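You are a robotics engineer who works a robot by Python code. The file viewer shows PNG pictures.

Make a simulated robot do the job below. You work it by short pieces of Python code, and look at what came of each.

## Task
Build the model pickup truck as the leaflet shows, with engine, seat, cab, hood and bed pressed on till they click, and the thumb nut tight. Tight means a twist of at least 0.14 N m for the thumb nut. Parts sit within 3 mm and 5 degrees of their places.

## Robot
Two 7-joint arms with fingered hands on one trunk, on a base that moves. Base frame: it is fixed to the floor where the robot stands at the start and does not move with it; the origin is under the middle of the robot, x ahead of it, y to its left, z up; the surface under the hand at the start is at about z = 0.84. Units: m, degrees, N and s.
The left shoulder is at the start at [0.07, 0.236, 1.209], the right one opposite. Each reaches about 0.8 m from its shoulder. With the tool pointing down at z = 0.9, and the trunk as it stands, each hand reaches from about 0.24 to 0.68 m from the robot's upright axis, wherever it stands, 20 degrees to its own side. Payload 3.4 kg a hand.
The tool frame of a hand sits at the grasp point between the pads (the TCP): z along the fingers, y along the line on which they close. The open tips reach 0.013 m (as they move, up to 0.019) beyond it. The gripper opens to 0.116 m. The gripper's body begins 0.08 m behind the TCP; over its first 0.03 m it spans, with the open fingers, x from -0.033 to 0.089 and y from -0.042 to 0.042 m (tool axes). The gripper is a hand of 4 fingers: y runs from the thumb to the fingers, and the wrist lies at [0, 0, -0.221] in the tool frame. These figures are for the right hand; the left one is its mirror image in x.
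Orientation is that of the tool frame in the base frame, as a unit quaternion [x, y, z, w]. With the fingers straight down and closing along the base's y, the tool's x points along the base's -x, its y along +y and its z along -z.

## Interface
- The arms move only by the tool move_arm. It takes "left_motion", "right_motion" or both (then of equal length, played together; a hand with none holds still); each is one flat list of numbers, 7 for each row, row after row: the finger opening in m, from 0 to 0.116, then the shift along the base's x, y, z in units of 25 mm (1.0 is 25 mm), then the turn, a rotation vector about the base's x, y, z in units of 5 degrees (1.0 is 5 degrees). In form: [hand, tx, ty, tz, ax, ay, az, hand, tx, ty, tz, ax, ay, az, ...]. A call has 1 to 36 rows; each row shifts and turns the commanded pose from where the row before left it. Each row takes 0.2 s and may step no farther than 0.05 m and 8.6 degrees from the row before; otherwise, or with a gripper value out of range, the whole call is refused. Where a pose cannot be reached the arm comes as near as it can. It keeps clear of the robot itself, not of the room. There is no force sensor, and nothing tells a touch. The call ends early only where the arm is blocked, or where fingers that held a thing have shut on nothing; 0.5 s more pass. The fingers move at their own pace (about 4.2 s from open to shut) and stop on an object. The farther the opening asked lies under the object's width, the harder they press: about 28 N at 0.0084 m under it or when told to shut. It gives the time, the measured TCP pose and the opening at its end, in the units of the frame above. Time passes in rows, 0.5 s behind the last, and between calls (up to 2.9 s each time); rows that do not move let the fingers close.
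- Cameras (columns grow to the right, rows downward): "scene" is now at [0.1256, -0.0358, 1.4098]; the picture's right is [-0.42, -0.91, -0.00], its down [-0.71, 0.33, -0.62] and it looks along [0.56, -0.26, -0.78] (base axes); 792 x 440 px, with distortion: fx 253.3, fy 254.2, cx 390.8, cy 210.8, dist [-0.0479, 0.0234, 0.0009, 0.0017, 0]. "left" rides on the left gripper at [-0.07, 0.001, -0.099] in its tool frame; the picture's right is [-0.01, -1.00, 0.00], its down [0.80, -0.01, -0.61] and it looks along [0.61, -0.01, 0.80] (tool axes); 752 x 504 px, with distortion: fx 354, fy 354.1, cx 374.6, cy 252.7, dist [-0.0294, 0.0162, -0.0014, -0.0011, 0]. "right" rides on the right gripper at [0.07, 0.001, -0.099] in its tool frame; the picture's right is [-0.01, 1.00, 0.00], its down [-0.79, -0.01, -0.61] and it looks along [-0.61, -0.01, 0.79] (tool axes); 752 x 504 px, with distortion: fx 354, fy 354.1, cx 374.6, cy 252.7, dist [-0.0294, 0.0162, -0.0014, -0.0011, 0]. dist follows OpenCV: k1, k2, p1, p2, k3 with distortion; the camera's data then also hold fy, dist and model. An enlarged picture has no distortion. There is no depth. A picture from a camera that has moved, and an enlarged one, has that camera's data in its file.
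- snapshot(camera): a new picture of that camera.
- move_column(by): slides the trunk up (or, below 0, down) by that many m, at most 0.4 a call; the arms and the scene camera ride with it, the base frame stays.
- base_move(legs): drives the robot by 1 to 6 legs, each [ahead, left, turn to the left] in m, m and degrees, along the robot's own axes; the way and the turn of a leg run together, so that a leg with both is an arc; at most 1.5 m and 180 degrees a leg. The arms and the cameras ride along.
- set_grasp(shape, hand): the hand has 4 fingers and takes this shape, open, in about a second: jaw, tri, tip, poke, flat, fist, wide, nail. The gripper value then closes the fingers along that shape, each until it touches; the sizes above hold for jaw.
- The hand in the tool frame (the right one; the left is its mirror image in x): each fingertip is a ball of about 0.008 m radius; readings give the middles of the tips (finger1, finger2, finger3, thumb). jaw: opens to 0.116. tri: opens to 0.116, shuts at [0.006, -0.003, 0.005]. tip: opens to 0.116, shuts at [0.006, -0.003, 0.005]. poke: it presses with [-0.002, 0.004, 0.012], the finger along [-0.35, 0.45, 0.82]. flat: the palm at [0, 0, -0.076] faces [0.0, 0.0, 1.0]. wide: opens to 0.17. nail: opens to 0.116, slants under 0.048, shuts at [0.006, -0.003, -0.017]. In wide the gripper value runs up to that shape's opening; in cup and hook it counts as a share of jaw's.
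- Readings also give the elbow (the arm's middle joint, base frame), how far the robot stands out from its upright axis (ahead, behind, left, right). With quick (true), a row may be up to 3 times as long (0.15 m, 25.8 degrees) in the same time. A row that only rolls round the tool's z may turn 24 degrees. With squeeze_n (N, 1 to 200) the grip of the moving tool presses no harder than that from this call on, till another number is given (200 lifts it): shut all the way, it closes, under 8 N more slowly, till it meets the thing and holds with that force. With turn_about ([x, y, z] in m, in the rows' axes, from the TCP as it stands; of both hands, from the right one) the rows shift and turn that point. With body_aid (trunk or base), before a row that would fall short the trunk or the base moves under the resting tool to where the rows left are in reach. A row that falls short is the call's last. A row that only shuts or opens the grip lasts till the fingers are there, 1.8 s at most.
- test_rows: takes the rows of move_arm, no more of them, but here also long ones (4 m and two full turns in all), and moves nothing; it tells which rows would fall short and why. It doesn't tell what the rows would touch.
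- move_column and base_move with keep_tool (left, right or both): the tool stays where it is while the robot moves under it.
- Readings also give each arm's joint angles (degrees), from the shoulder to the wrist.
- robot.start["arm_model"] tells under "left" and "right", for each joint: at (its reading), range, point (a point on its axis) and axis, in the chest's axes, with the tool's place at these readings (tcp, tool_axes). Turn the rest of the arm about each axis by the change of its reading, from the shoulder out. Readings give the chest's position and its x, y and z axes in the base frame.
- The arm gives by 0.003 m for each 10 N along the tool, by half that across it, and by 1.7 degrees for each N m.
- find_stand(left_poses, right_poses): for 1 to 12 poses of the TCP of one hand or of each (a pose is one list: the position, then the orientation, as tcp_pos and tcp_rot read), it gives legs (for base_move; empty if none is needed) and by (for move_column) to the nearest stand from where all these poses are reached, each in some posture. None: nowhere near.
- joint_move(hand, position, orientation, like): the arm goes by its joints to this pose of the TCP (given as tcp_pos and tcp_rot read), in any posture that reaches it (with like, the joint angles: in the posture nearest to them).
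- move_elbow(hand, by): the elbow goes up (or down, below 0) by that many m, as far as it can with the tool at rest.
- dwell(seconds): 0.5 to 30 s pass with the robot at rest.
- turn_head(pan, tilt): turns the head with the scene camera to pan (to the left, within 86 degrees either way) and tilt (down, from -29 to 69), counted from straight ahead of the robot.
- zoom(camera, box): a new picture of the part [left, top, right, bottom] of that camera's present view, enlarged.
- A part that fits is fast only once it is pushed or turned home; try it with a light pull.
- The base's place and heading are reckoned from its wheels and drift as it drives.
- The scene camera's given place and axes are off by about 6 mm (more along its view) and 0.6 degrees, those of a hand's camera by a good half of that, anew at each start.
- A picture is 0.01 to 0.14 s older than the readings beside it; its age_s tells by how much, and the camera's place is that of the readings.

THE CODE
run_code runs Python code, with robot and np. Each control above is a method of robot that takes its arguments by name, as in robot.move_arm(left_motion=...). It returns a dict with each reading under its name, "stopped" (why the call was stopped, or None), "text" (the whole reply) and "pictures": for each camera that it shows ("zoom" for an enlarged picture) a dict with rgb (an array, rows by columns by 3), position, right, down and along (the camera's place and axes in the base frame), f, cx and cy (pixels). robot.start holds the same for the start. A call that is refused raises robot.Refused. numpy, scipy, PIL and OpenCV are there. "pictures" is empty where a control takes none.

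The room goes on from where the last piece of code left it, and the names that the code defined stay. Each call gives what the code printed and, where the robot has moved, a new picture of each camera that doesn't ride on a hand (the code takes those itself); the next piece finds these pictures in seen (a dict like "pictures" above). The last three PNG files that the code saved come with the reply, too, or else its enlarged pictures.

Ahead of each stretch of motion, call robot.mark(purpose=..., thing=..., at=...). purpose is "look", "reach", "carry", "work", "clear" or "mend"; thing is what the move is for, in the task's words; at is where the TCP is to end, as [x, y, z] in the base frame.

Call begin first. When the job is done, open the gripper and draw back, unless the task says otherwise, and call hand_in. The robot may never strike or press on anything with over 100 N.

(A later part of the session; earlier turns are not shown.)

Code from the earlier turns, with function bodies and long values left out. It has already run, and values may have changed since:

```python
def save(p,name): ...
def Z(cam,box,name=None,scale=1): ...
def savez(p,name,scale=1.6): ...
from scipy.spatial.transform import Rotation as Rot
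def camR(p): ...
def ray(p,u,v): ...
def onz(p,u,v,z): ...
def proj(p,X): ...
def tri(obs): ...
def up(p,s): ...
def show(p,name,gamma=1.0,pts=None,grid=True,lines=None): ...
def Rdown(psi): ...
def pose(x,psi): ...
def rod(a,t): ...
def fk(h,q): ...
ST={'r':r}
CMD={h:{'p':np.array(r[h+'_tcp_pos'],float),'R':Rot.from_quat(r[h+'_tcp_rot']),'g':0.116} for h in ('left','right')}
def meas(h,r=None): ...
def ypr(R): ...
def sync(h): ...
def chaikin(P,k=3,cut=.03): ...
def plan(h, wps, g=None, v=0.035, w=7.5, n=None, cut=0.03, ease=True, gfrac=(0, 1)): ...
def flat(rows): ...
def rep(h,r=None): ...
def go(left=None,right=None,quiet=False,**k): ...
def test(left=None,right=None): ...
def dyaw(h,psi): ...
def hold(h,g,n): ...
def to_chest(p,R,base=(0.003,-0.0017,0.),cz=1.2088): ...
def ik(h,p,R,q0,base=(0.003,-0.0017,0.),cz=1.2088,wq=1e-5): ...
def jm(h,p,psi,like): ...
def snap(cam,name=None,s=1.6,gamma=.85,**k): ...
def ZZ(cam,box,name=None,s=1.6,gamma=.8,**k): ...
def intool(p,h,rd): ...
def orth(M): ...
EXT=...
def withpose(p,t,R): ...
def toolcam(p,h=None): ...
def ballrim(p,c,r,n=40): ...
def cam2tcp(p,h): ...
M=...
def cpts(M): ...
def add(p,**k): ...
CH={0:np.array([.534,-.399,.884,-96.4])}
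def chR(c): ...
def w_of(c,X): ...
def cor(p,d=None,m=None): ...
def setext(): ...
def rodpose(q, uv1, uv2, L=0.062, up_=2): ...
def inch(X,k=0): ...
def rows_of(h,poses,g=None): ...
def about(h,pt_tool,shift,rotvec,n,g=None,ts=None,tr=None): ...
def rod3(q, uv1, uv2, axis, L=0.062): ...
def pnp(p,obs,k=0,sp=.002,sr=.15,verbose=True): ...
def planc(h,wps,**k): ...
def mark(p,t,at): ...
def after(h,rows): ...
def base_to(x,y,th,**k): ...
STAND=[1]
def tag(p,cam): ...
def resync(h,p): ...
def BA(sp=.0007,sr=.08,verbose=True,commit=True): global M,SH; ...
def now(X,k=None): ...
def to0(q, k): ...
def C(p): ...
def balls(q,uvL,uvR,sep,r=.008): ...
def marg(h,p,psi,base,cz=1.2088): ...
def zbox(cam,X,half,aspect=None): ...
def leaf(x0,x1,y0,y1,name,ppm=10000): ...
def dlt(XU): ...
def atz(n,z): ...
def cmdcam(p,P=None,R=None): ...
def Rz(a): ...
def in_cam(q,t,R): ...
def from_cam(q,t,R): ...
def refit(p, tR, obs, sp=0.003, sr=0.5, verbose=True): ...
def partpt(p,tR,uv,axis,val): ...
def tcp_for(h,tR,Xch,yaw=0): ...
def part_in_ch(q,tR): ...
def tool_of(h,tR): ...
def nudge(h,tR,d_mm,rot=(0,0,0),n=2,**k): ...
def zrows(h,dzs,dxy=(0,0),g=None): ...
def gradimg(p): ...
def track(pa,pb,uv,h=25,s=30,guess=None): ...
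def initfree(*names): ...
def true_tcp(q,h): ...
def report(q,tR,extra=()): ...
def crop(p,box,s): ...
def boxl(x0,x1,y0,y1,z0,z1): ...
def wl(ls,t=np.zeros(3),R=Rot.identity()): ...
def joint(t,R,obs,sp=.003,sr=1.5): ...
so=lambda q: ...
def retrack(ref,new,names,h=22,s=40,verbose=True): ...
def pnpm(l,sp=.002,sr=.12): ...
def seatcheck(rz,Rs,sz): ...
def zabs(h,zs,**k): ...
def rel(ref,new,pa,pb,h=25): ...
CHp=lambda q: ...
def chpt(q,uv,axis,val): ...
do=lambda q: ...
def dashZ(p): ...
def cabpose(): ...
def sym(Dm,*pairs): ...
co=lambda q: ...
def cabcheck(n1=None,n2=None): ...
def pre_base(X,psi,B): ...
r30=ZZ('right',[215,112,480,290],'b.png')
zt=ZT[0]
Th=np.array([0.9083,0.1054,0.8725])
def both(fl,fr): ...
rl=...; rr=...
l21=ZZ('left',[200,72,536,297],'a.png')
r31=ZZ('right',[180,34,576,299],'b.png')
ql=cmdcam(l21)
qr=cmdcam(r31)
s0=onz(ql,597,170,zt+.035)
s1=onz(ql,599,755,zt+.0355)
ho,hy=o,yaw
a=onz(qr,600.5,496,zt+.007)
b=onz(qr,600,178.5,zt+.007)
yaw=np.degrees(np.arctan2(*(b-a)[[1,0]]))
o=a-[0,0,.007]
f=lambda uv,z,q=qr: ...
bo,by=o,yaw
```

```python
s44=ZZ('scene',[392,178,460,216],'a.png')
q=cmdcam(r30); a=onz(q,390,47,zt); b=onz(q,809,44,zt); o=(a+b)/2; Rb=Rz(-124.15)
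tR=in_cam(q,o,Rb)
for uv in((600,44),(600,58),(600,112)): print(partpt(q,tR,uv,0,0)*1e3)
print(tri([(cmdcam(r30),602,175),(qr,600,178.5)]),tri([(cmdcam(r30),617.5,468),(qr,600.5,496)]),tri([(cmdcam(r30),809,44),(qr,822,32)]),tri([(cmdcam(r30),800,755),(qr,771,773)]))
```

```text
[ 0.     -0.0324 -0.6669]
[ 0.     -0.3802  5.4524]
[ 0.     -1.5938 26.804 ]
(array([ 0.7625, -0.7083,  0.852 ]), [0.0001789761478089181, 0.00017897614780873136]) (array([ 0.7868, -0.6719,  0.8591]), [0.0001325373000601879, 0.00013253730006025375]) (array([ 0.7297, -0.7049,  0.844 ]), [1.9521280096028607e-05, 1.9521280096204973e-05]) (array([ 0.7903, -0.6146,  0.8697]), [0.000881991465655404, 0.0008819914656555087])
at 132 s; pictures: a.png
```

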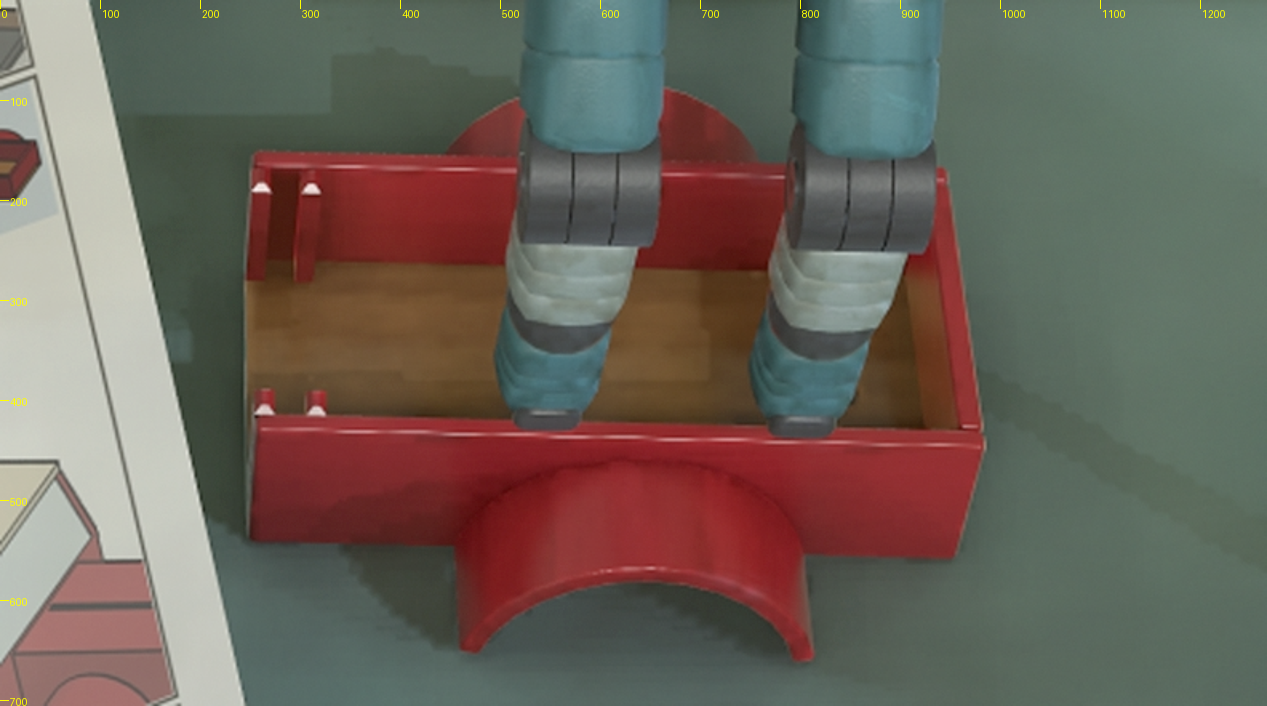

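```python
Th=ho+Rz(hy).apply([.058,0,0]); Th[2]=.8739
Tb=bo+Rz(by).apply([.0145,0,0]); Tb[2]=.8689
mark('reach','hood and bed',Th)
rl,rr=both(lambda n:planc('left',[(Th+[0,0,.010],0),(Th,0),Rdown(hy+180)],n=n,v=.015,g=.068,cut=.008),
           lambda n:planc('right',[(Tb+[0,0,.012],0),(Tb,0),Rdown(by+180)],n=n,v=.015,g=.068,cut=.008))
print(len(rl))
go(left=rl,right=rr)
l22=ZZ('left',[130,0,606,319],'a.png'); r32=ZZ('right',[140,60,616,379],'b.png'); s45=ZZ('scene',[392,178,460,216],'c.png')
```

```text
5
left t 133.2 pos [0.9027 0.0841 0.8762] err mm [1.2 0.  2.3] ypr [74.31 -0.07 -0.09] cmd [74.56  0.   -0.  ] w 0.0673 q [71.3, 53.3, -79.9, 60.7, -97.2, 80.0, -0.8]
right t 133.2 pos [ 0.7845 -0.6758  0.8723] err mm [1.9 2.2 3.4] ypr [55.79 -0.15  0.21] cmd [56.04  0.   -0.  ] w 0.0662 q [67.3, 51.9, -76.7, 76.5, -102.3, 81.8, 50.1]
at 133 s; pictures: scene, a.png, b.png, c.png
```

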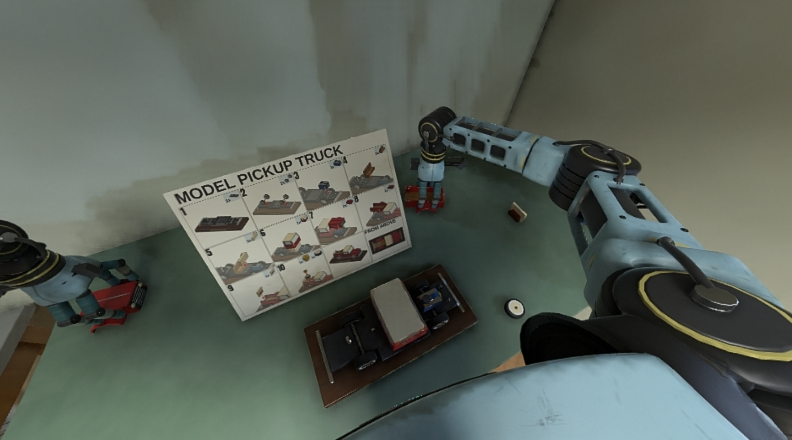

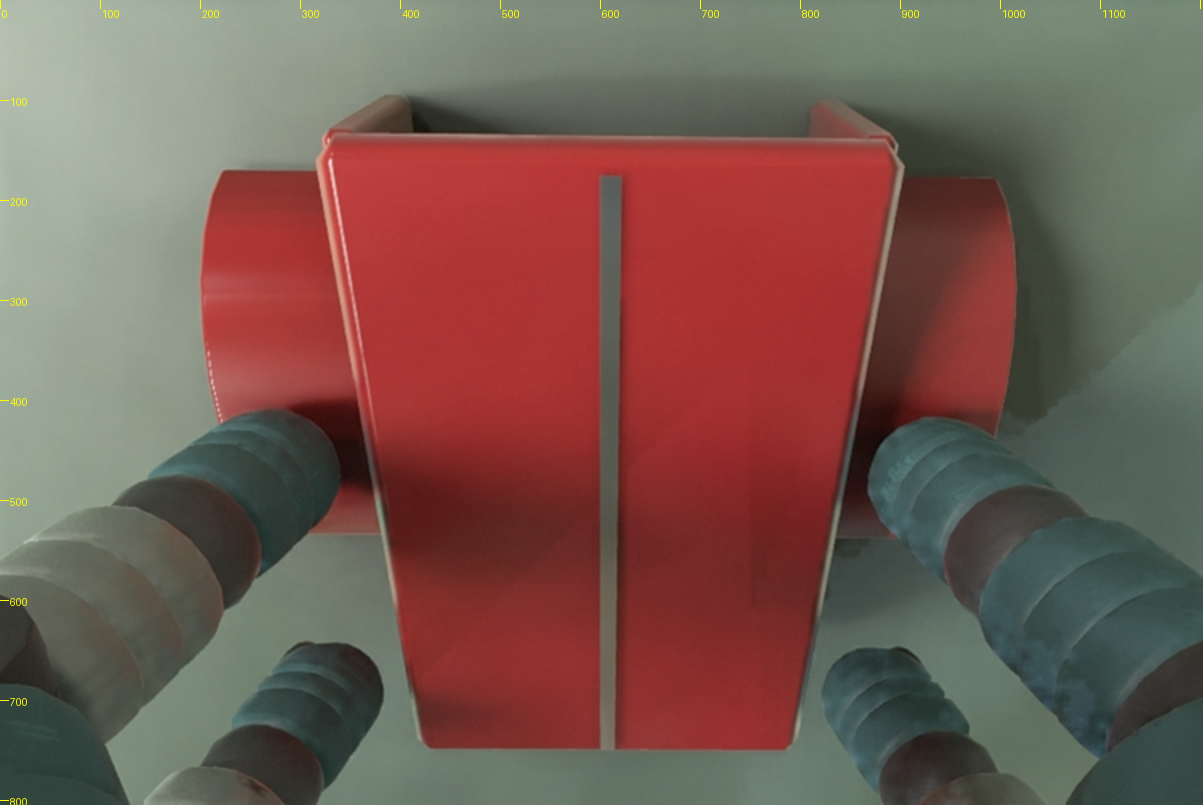

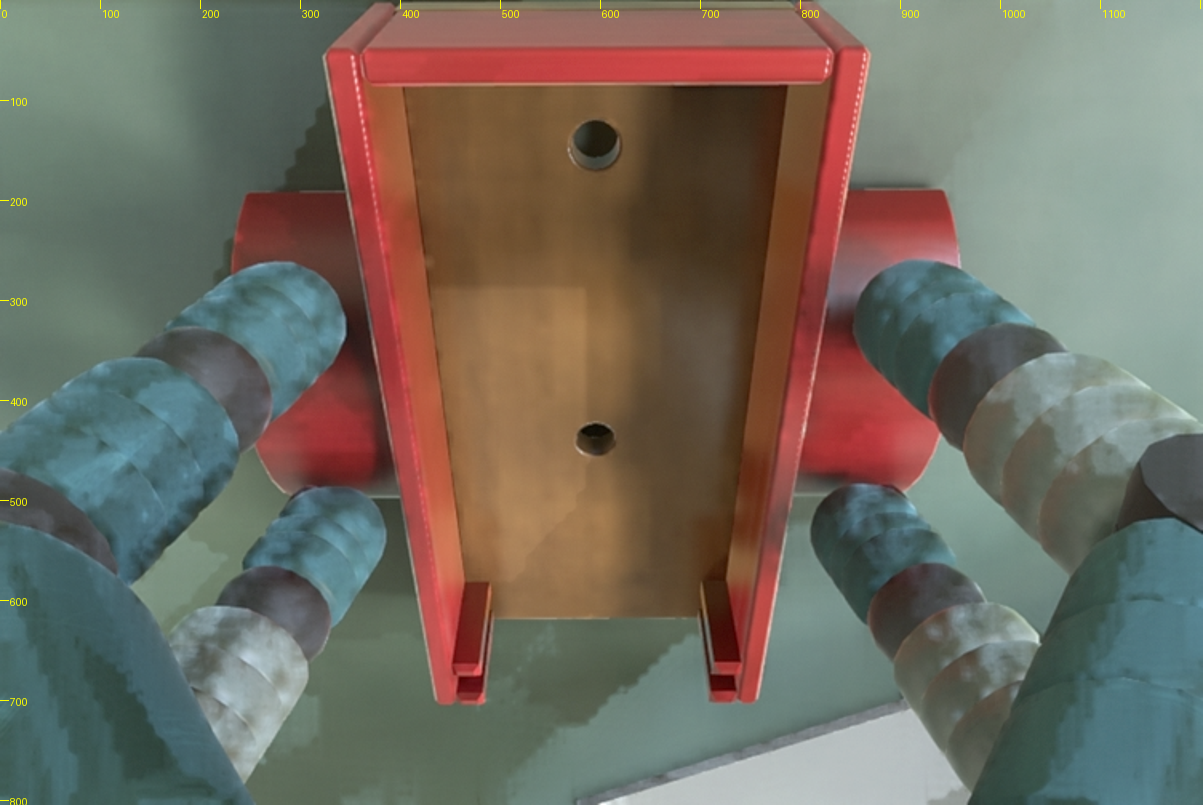

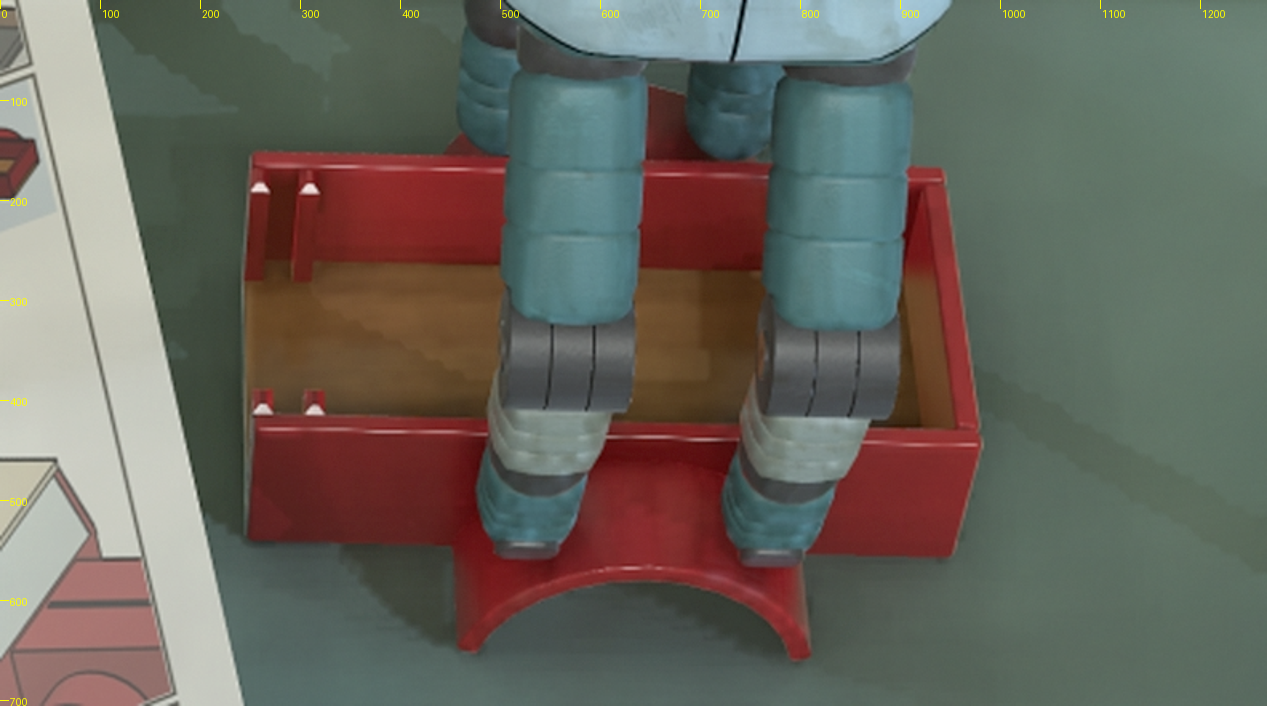

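```python
mm=lambda *a:np.array(a,float)/1e3
# hood model (origin rear-bottom-centre), bed model (origin stud hole, bottom)
tRh=in_cam(cmdcam(l22),ho,Rz(hy)); tRb=in_cam(cmdcam(r32),bo,Rz(by))
obs_h=[(mm(0,-28,0),(398,95)),(mm(0,28,0),(823,100)),(mm(3,0,35),(611,176)),(mm(82.5,0,35.5),(608,749)),(mm(8.5,-52,2),(223,170)),(mm(8.5,52,2),(997,179)),(mm(1.8,-30,33.3),(317,159)),(mm(1.8,30,33.3),(904,166)),(mm(83.2,-30,33.3),(418,738)),(mm(83.2,30,33.3),(798,741))]
tRh=refit(l22,tRh,obs_h,sp=.005,sr=.3)
obs_b=[(mm(0,0,6),(595.5,439.5)),(mm(50,0,6),(594.5,145.5)),(mm(41.7,52,2),(246,193)),(mm(41.7,-52,2),(944,190)),(mm(65.5,30,27.3),(323,55)),(mm(65.5,-30,27.3),(870,53)),(mm(-43.7,29.7,27.5),(436,703)),(mm(-43.7,-29.7,27.5),(758,701))]
tRb=refit(r32,tRb,obs_b,sp=.005,sr=.3)
def tcp_in_part(h,tR):
    tt=tool_of(h,tR); Rt=Rot.from_matrix(EXT[h]['R'])*tR[1]; print(h,'TCP in part',(Rt.inv().apply(-tt)*1e3).round(2),ypr(Rt.inv()).round(2))
tcp_in_part('left',tRh); tcp_in_part('right',tRb)
print(cam2tcp(l22,'left')[0],cam2tcp(r32,'right')[0])
print(ST['r']['text'])
```

```text
part moved [ 0.73  0.9  -2.66] [-0.08  0.05  0.11] res [-1.4  1.8  3.   1.8  0.1  1.5 -0.2 -2.8  0.2  0.5 -0.6 -0.  -1.4 -1.2  1.1 -1.7 -0.5  0.5 -0.5 -0.5]
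part moved [-0.8   0.08 -2.2 ] [-0.03  0.57  0.01] res [ 0.   0.1  0.7 -2.7 -0.6  1.2  0.4  0.6 -0.2  1.   0.2  0.3 -0.4 -0.6 -0.3 -0.4]
left TCP in part [57.23 -1.05 37.63] [179.89  -0.05   0.08]
right TCP in part [14.98 -0.1  32.28] [179.99  -0.57   0.03]
[0.9015 0.0844 0.8749] [ 0.784  -0.6774  0.8714]
time_s: 133.2
left_tcp_pos: [0.9027, 0.0841, 0.8762]
left_tcp_rot: [-0.604, 0.797, -0.001, 0.0]
left_gripper_width: 0.0673
left_shape: jaw
left_fingertips: [[-0.0189, 0.0417, 0.0041], [0.0198, 0.0424, 0.005], [0.0199, -0.0423, 0.0055], [-0.0191, -0.042, 0.0049]]
left_joint angles: [71.3, 53.3, -79.9, 60.7, -97.2, 80.0, -0.8]
left_elbow: [0.608, 0.132, 1.1544]
right_tcp_pos: [0.7845, -0.6758, 0.8723]
right_tcp_rot: [-0.468, 0.884, 0.001, 0.002]
right_gripper_width: 0.0662
right_shape: jaw
right_fingertips: [[0.0191, 0.0419, 0.0044], [-0.0191, 0.0408, 0.0041], [-0.0186, -0.0422, 0.0042], [0.0189, -0.0428, 0.0042]]
right_joint angles: [67.3, 51.9, -76.7, 76.5, -102.3, 81.8, 50.1]
right_elbow: [0.4875, -0.7319, 1.141]
left joints allow a turn about the tool's z of: [170.0, -170.0]
right joints allow a turn about the tool's z of: [120.0, -220.0]
trunk travel left (down, up): [-0.716, 0.224]
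robot x, y, heading: [0.2957, -0.2666, -7.9]
stands out: [0.621, 0.263, 0.527, 0.5]
chest position: [0.3012, -0.2687, 1.2095]
chest axes: [[0.9906, -0.1367, -0.0018], [0.1367, 0.9906, -0.0005], [0.0019, 0.0003, 1.0]]
head pan, tilt: [-25.0, 51.3]
at 133 s; pictures: none, as the robot has not moved
```

```python
go(left=hold('left',.0505,2),right=hold('right',.0505,2),squeeze_n=200)
l23=ZZ('left',[130,0,606,319],'a.png'); r33=ZZ('right',[140,50,616,369],'b.png'); s46=ZZ('scene',[392,178,460,216],'c.png')
print(ST['r']['left_fingertips'],ST['r']['right_fingertips'])
```

```text
left t 135.2 pos [0.9032 0.084  0.8761] err mm [ 1.7 -0.1  2.2] ypr [74.31  0.   -0.  ] cmd [74.56  0.   -0.  ] w 0.0545 q [71.4, 53.1, -80.0, 60.4, -97.3, 80.1, -0.8]
right t 135.2 pos [ 0.7848 -0.6761  0.8725] err mm [2.2 1.9 3.6] ypr [55.79  0.06  0.36] cmd [56.04  0.   -0.  ] w 0.0543 q [67.3, 51.8, -76.7, 76.2, -102.1, 82.0, 49.8]
[[-0.0183, 0.0346, 0.0033], [0.0193, 0.0354, 0.0053], [0.0193, -0.0346, 0.0052], [-0.0195, -0.0348, 0.0036]] [[0.0195, 0.0349, 0.0036], [-0.0189, 0.0355, 0.0036], [-0.0193, -0.0351, 0.0034], [0.0191, -0.0346, 0.0046]]
at 135 s; pictures: scene, a.png, b.png, c.png
```

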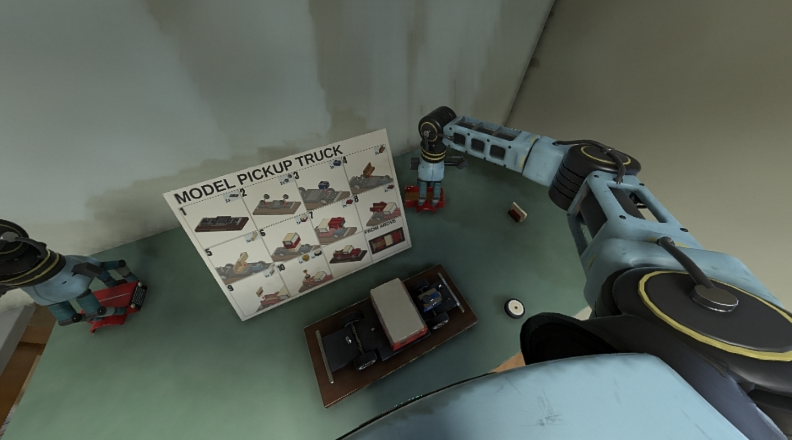

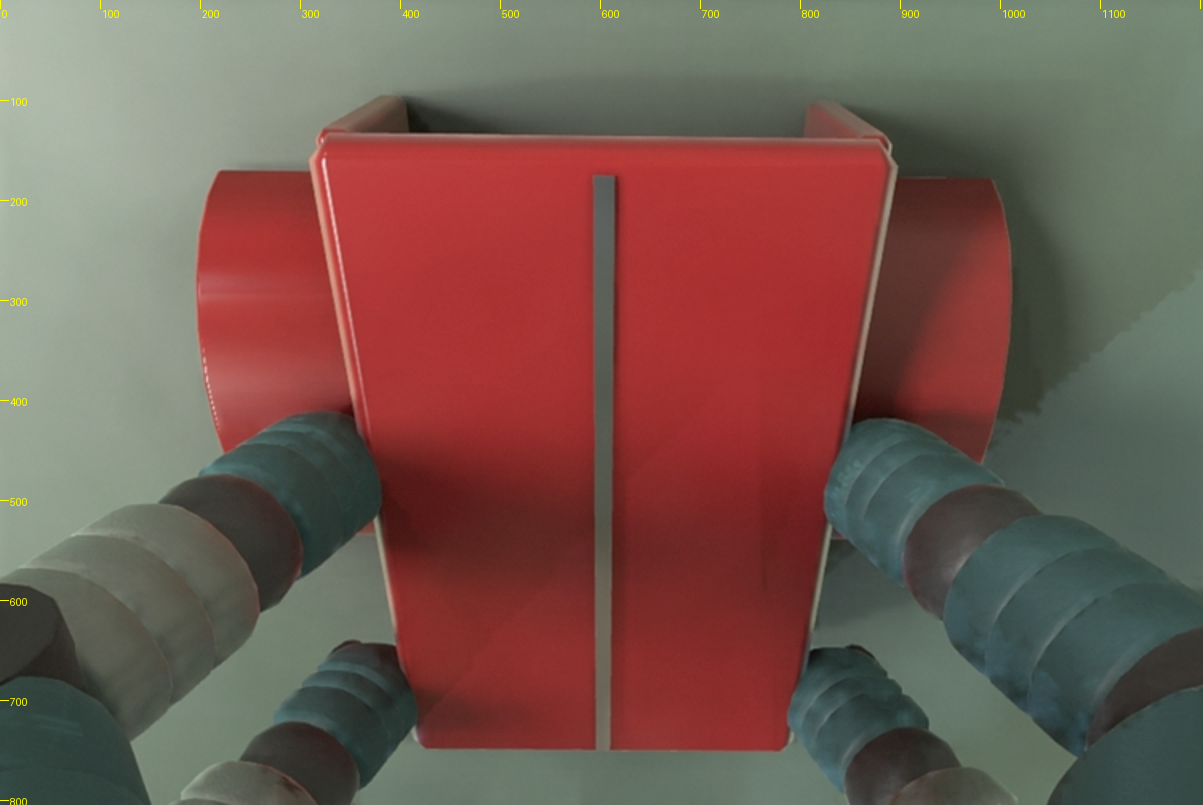

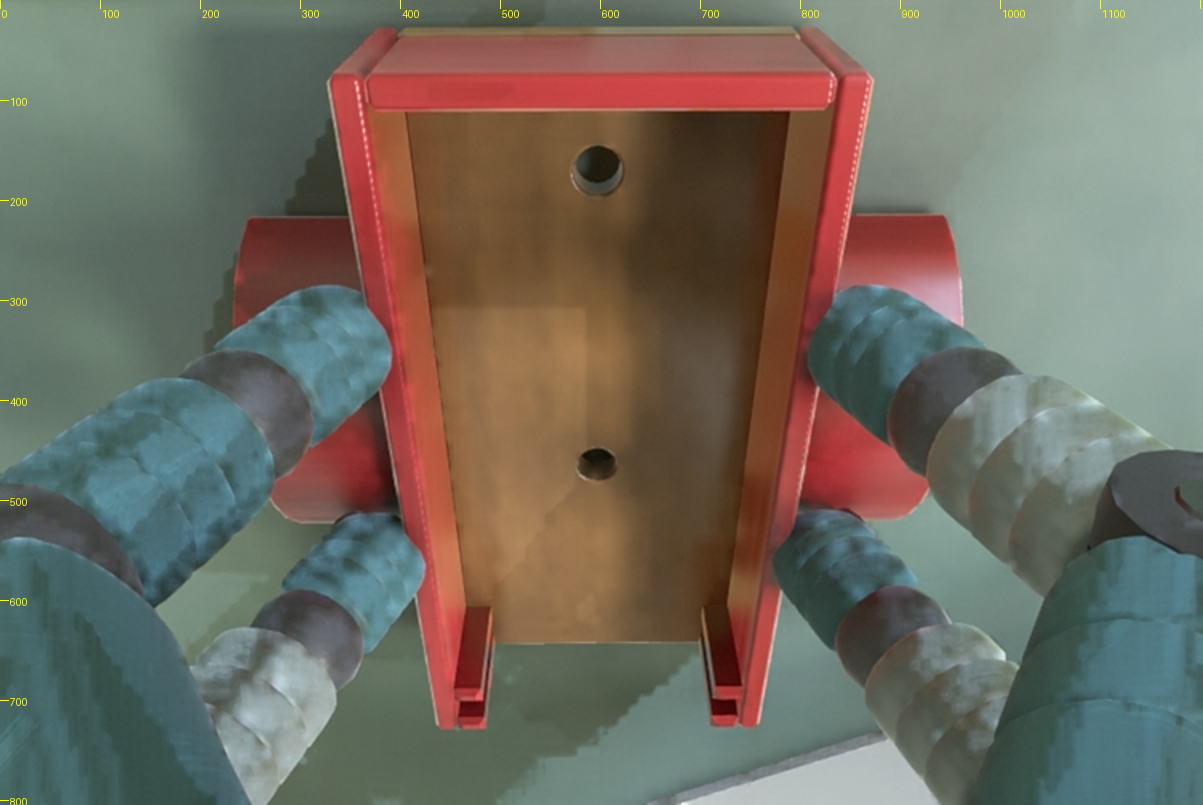

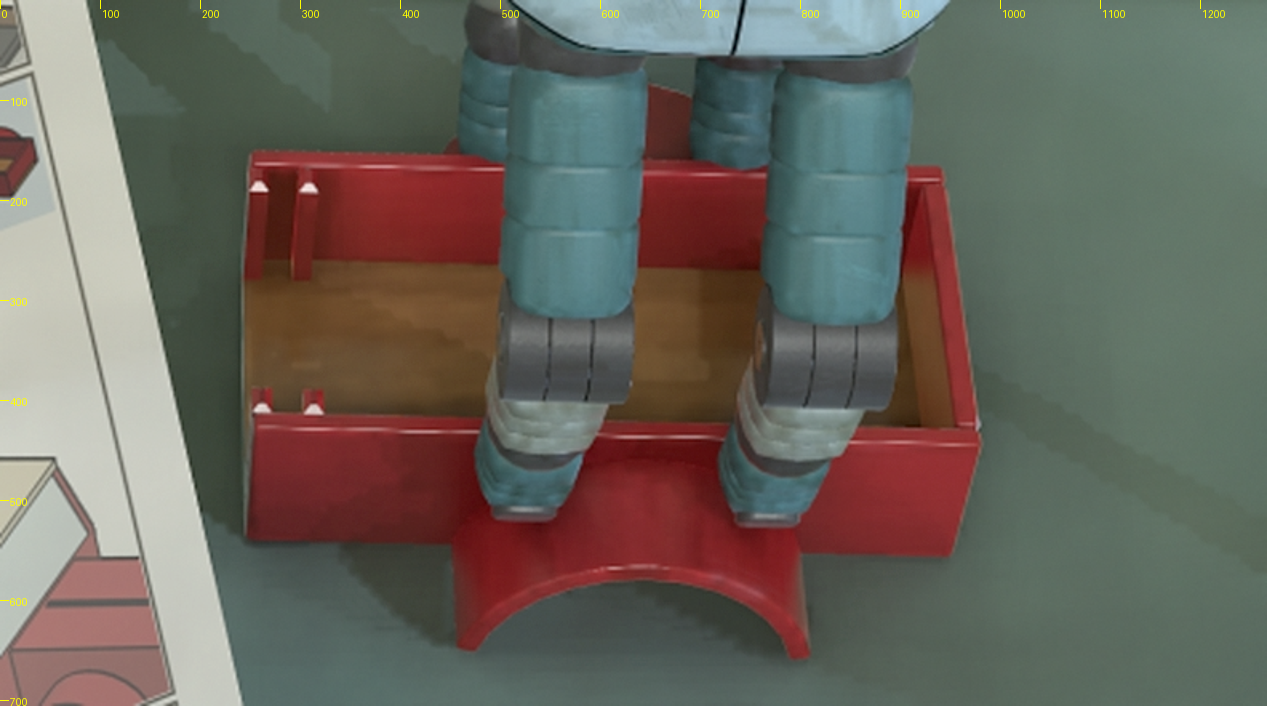

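```python
W2=(0.12,-0.34,-6)
c=CH[3]
for nm,h,p,psi in [('hood hi','left',w_of(c,[.103,0,.10]),83.4),('hood','left',w_of(c,[.103,0,.028]),83.4),('bed hi','right',w_of(c,[-.08,0,.14]),83.4),('bed','right',w_of(c,[-.08,0,.024]),83.4),('park','right',[.49,-.76,.99],83.4),
    ('tg','right',[.585,-.86,.875],-5),('tg','right',[.585,-.86,.875],175),('tgp','right',w_of(c,[-.134,0,.04]),-6.6),('tgp','right',w_of(c,[-.134,0,.04]),173.4),('sp','right',[.42,-.648,.856],-6.6),('sp','right',[.42,-.648,.856],173.4),('nut','left',[.53,.143,.86],83),('nutp','left',w_of(c,[-.095,0,.042]),83)]:
    q,e=marg(h,np.array(p),psi,W2); print(nm,psi,np.round(q),round(e,4))
print(pre_base([.49,-.76,.99],83.4,W2),pre_base([.56,-.06,1.03],83.4,W2))
```

```text
hood hi 83.4 [  81.   -9.  -80.   70. -102.   98.   77.] 0.0
hood 83.4 [  69.  -10.  -79.   68. -114.   95.   74.] 0.0
bed hi 83.4 [ 89.   5. -82.  86. -92.  98.  81.] 0.0
bed 83.4 [  65.    4.  -75.   84. -117.   99.   75.] 0.0
park 83.4 [ 82.  82. -82. 111. -91.  91.  30.] 0.0
tg -5 [ 72.  61. -84.  64. -94.  78.  93.] 0.0
tg 175 [ 73.  61. -85.  64. -93.  77. -87.] 0.0
tgp -6.6 [  70.   -7.  -78.   72. -113.   97.  166.] 0.0
tgp 173.4 [  77.   -6.  -87.   72. -103.   90.  -12.] 0.0
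sp -6.6 [  63.   78.  -90.  130. -111.   74.  146.] 0.0
sp 173.4 [  66.   78.  -93.  130. -111.   73.  -34.] 0.0
nut 83 [ 72.  93. -95.  97. -92.  67.   3.] 0.0
nutp 83 [  68.   31.  -76.  106. -107.   97.   71.] 0.0
(array([ 0.6516, -0.6986,  0.99  ]), 81.5) (array([ 0.7447, -0.0013,  1.03  ]), 81.5)
at 135 s; pictures: none, as the robot has not moved
```

```python
PR,psr=pre_base([.50,-.76,.985],83.4,W2); PL,psl=pre_base([.56,-.04,1.0],83.4,W2)
mark('carry','hood and bed',PL)
rl,rr=both(lambda n:planc('left',[(Th+[0,0,.05],0),(PL,dyaw('left',psl)),Rdown(psl)],n=n,v=.03),
           lambda n:planc('right',[(Tb+[0,0,.05],0),(PR,dyaw('right',psr)),Rdown(psr)],n=n,v=.03))
go(left=rl,right=rr)
l24=ZZ('left',[130,0,606,319],'a.png'); r34=ZZ('right',[140,50,616,369],'b.png')
```

```text
left t 137.7 pos [0.7461 0.0181 1.001 ] err mm [ 0.7 -0.5  1. ] ypr [81.65  0.01 -0.16] cmd [81.5  0.  -0. ] w 0.0545 q [76.5, 80.8, -72.8, 117.4, -90.0, 94.2, 35.8]
right t 137.7 pos [ 0.6631 -0.6982  0.983 ] err mm [ 1.5  0.8 -2. ] ypr [81.24  0.06  0.25] cmd [81.5  0.  -0. ] w 0.0545 q [71.2, 80.6, -70.1, 110.8, -92.1, 92.2, 30.3]
at 138 s; pictures: scene, a.png, b.png
```

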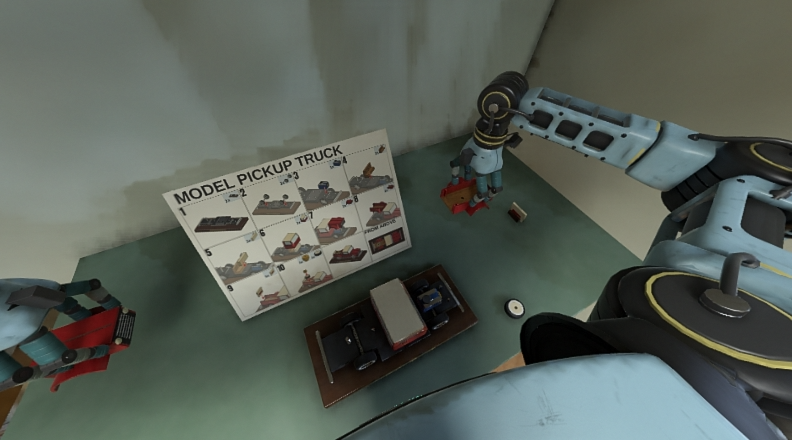

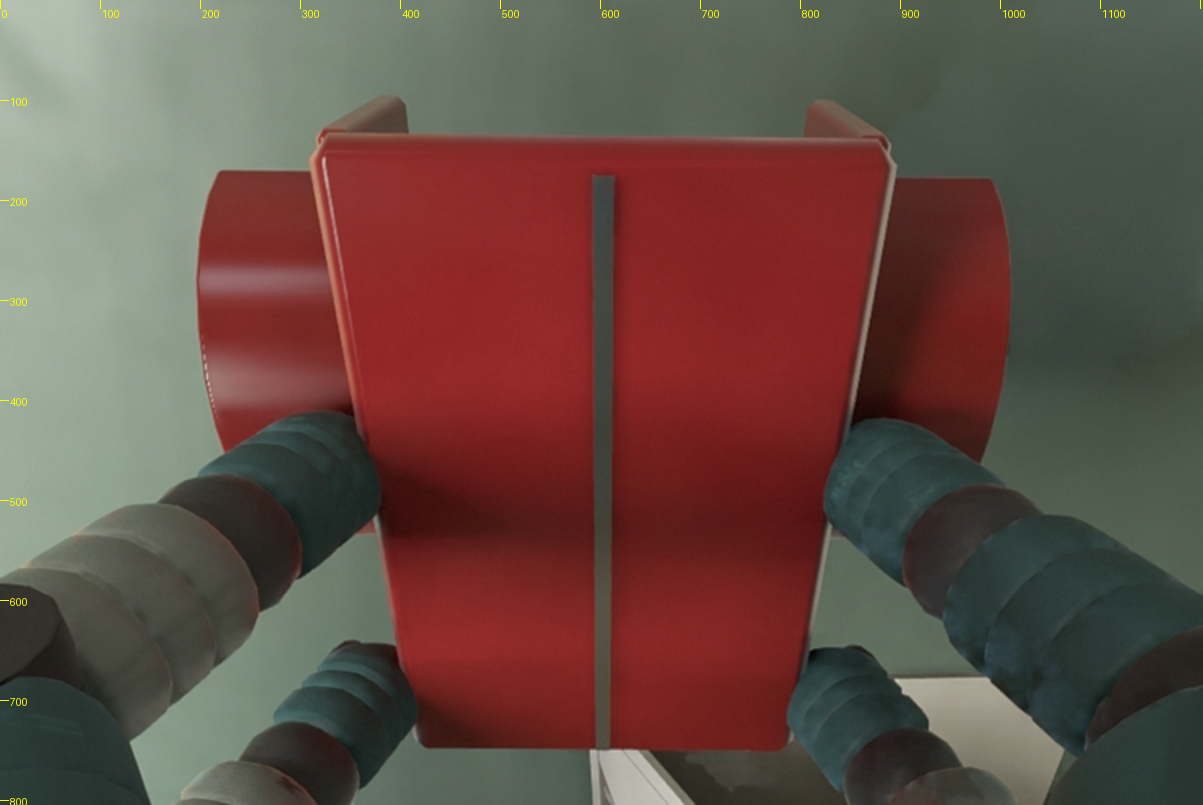

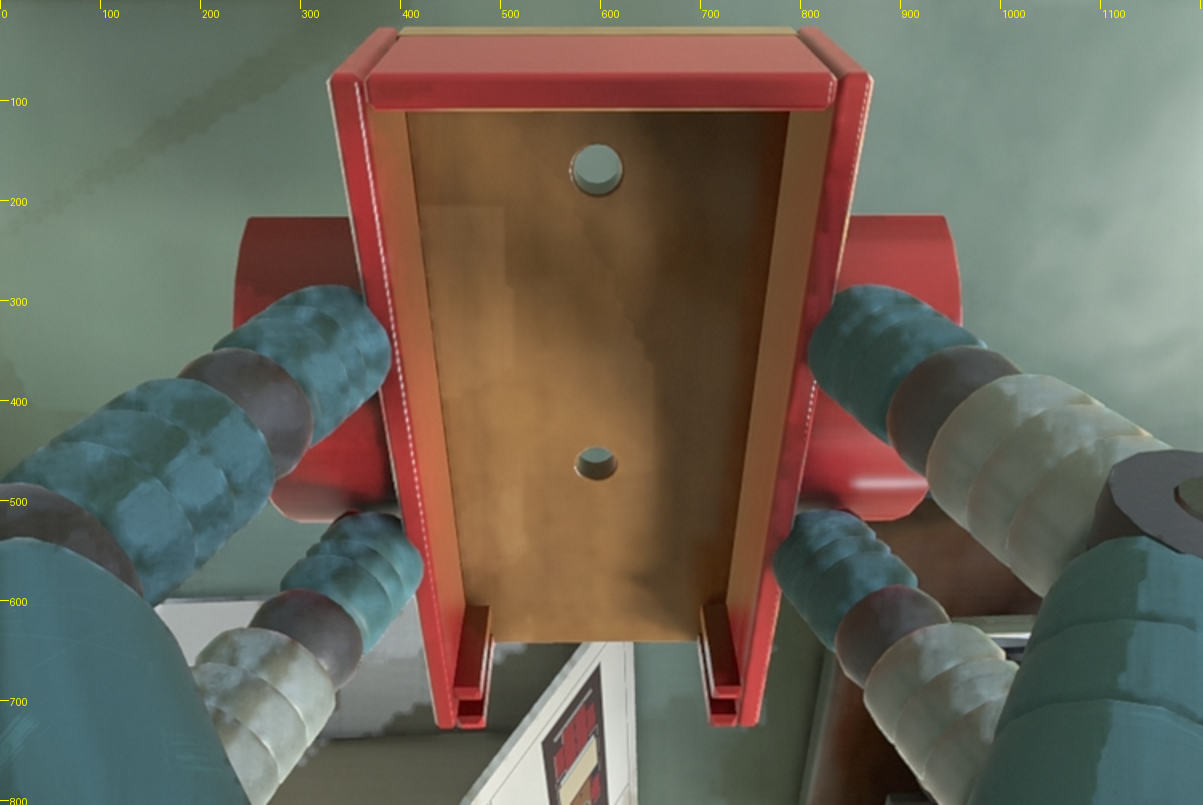

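```python
mark('carry','hood and bed',[.56,-.04,1.0])
base_to(*W2)
STAND[0]=4; CH[4]=CH[3].copy()
L10=snap('left','b.png'); R19=snap('right','c.png'); resync('left',L10); resync('right',R19)
s47=ZZ('scene',zbox('scene',w_of(CH[4],[0,0,.01]),75),'a.png',pts=None)
D=cpts(M); print({n:proj(cor(s47),w_of(CH[4],D[n]))[0].round(0) for n in ('stud','bedpin','hoodN','hoodF','plRF','plRN','plFN','rearN','frontN')})
```

```text
left t 140.0 pos [ 0.5609 -0.042   1.0007] err mm [-2.6  2.   0.7] ypr [83.51  0.09 -0.24] cmd [83.5  0.  -0. ] w 0.0545 q [76.4, 80.7, -72.8, 117.5, -90.1, 94.3, 35.8]
right t 140.0 pos [ 0.5027 -0.76    0.9828] err mm [-2.   4.1 -2.2] ypr [83.35  0.23  0.26] cmd [83.5  0.  -0. ] w 0.0545 q [71.2, 80.7, -70.1, 110.8, -92.1, 92.2, 30.3]
[0.124, -0.3448, -5.9] None
left [ 0.561  -0.0424  1.0006] [83.5435  0.1925 -0.1906] [ 0.5609 -0.042   1.0007] [83.5147  0.0946 -0.2381]
right [ 0.5044 -0.7617  0.9836] [83.2476  0.2293  0.2673] [ 0.5027 -0.76    0.9828] [83.3522  0.2286  0.2567]
{'stud': array([252., 457.]), 'bedpin': array([480., 425.]), 'hoodN': array([1076.,  247.]), 'hoodF': array([1036.,  163.]), 'plRF': array([420., 279.]), 'plRN': array([511., 635.]), 'plFN': array([900., 475.]), 'rearN': array([125., 695.]), 'frontN': array([1143.,  289.])}
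at 140 s; pictures: scene, b.png, c.png, a.png
```

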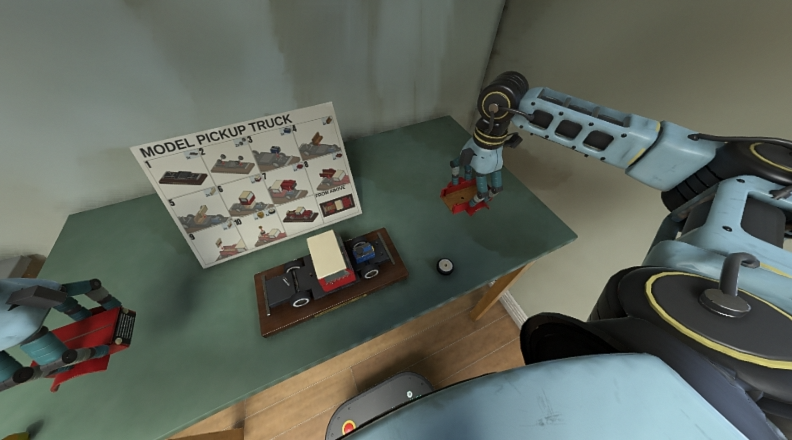

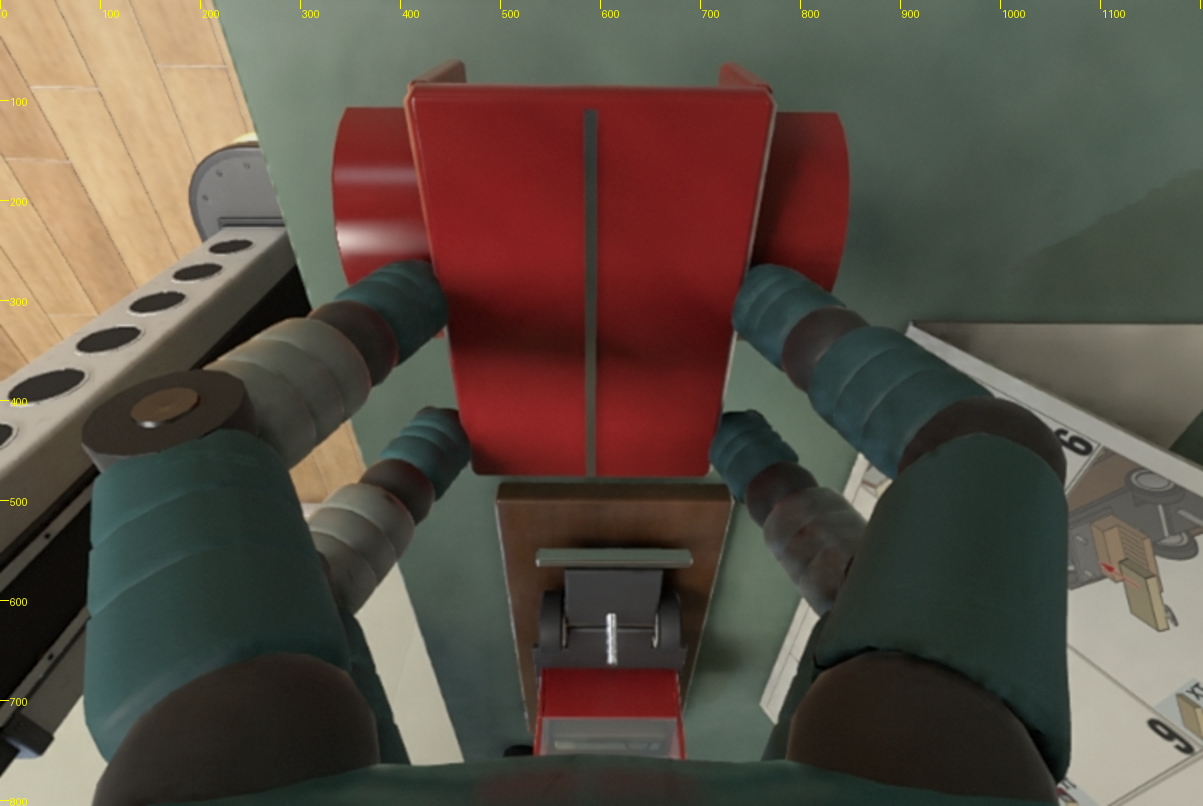

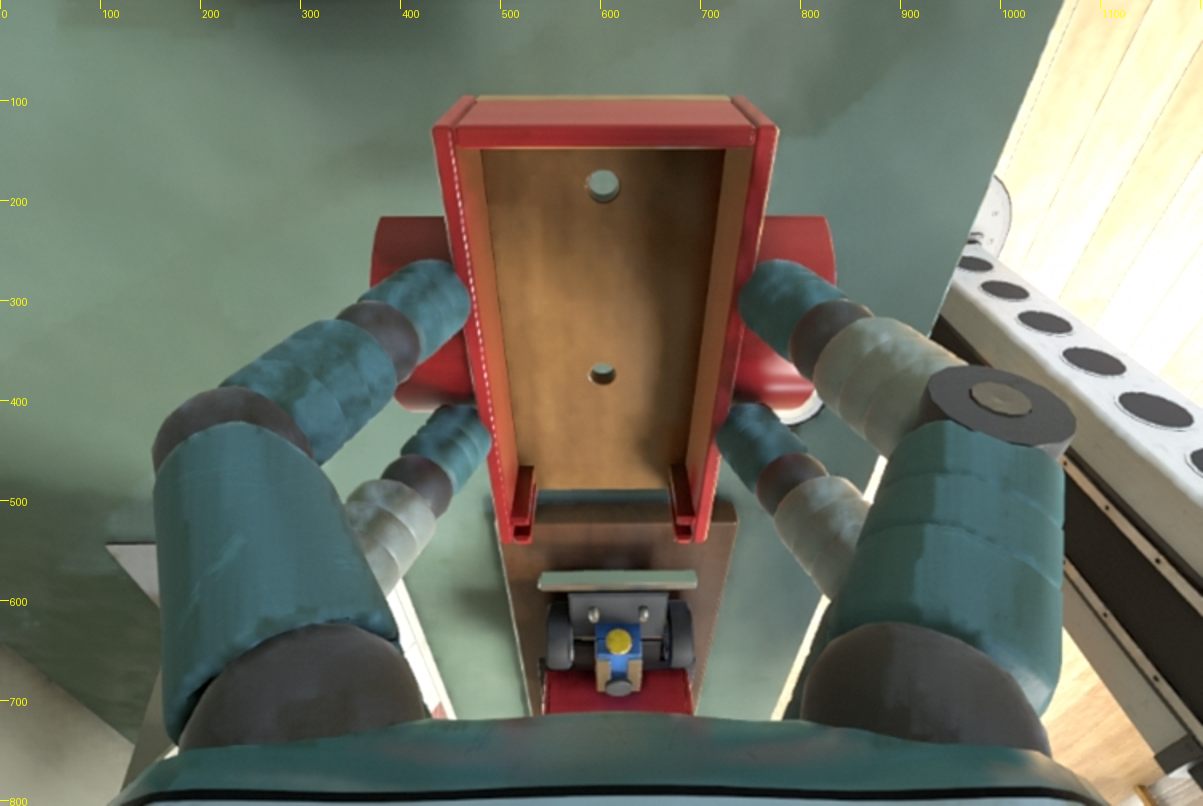

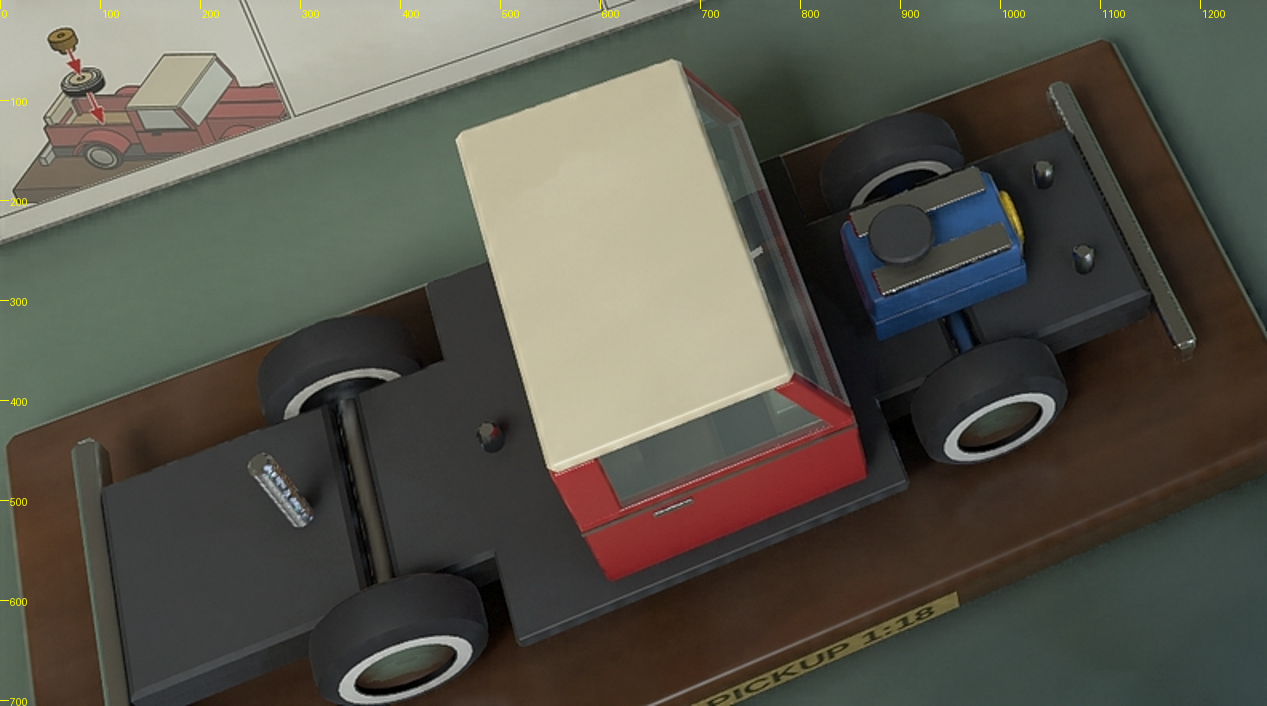

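```python
BXF=zbox('scene',w_of(CH[4],[.09,0,.015]),42); BXR=zbox('scene',w_of(CH[4],[-.085,0,.015]),48)
s48=ZZ('scene',BXF,'a.png',gamma=.65); s49=ZZ('scene',BXR,'b.png',gamma=.65)
RBF=[306,338,466,445]; r35=ZZ('right',RBF,'c.png')
for p,ns in((s48,('hoodN','hoodF','plFN','plFF','frontN','fgNf','fgNr')),(s49,('stud','bedpin','plRF','plRN','rearN')),(r35,('hoodN','hoodF','plFN','plFF','frontN','frontF'))):
    print({n:proj(cor(p),w_of(CH[4],D[n]))[0].round(0) for n in ns})
```

```text
{'hoodN': array([854., 406.]), 'hoodF': array([781., 253.]), 'plFN': array([536., 818.]), 'plFF': array([308., 231.]), 'frontN': array([975., 481.]), 'fgNf': array([684., 615.]), 'fgNr': array([641., 632.])}
{'stud': array([547., 338.]), 'bedpin': array([899., 288.]), 'plRF': array([806.,  64.]), 'plRN': array([946., 612.]), 'rearN': array([350., 705.])}
{'hoodN': array([711., 365.]), 'hoodF': array([481., 368.]), 'plFN': array([954., 560.]), 'plFF': array([222., 569.]), 'frontN': array([825., 240.]), 'frontF': array([365., 246.])}
at 140 s; pictures: a.png, b.png, c.png
```

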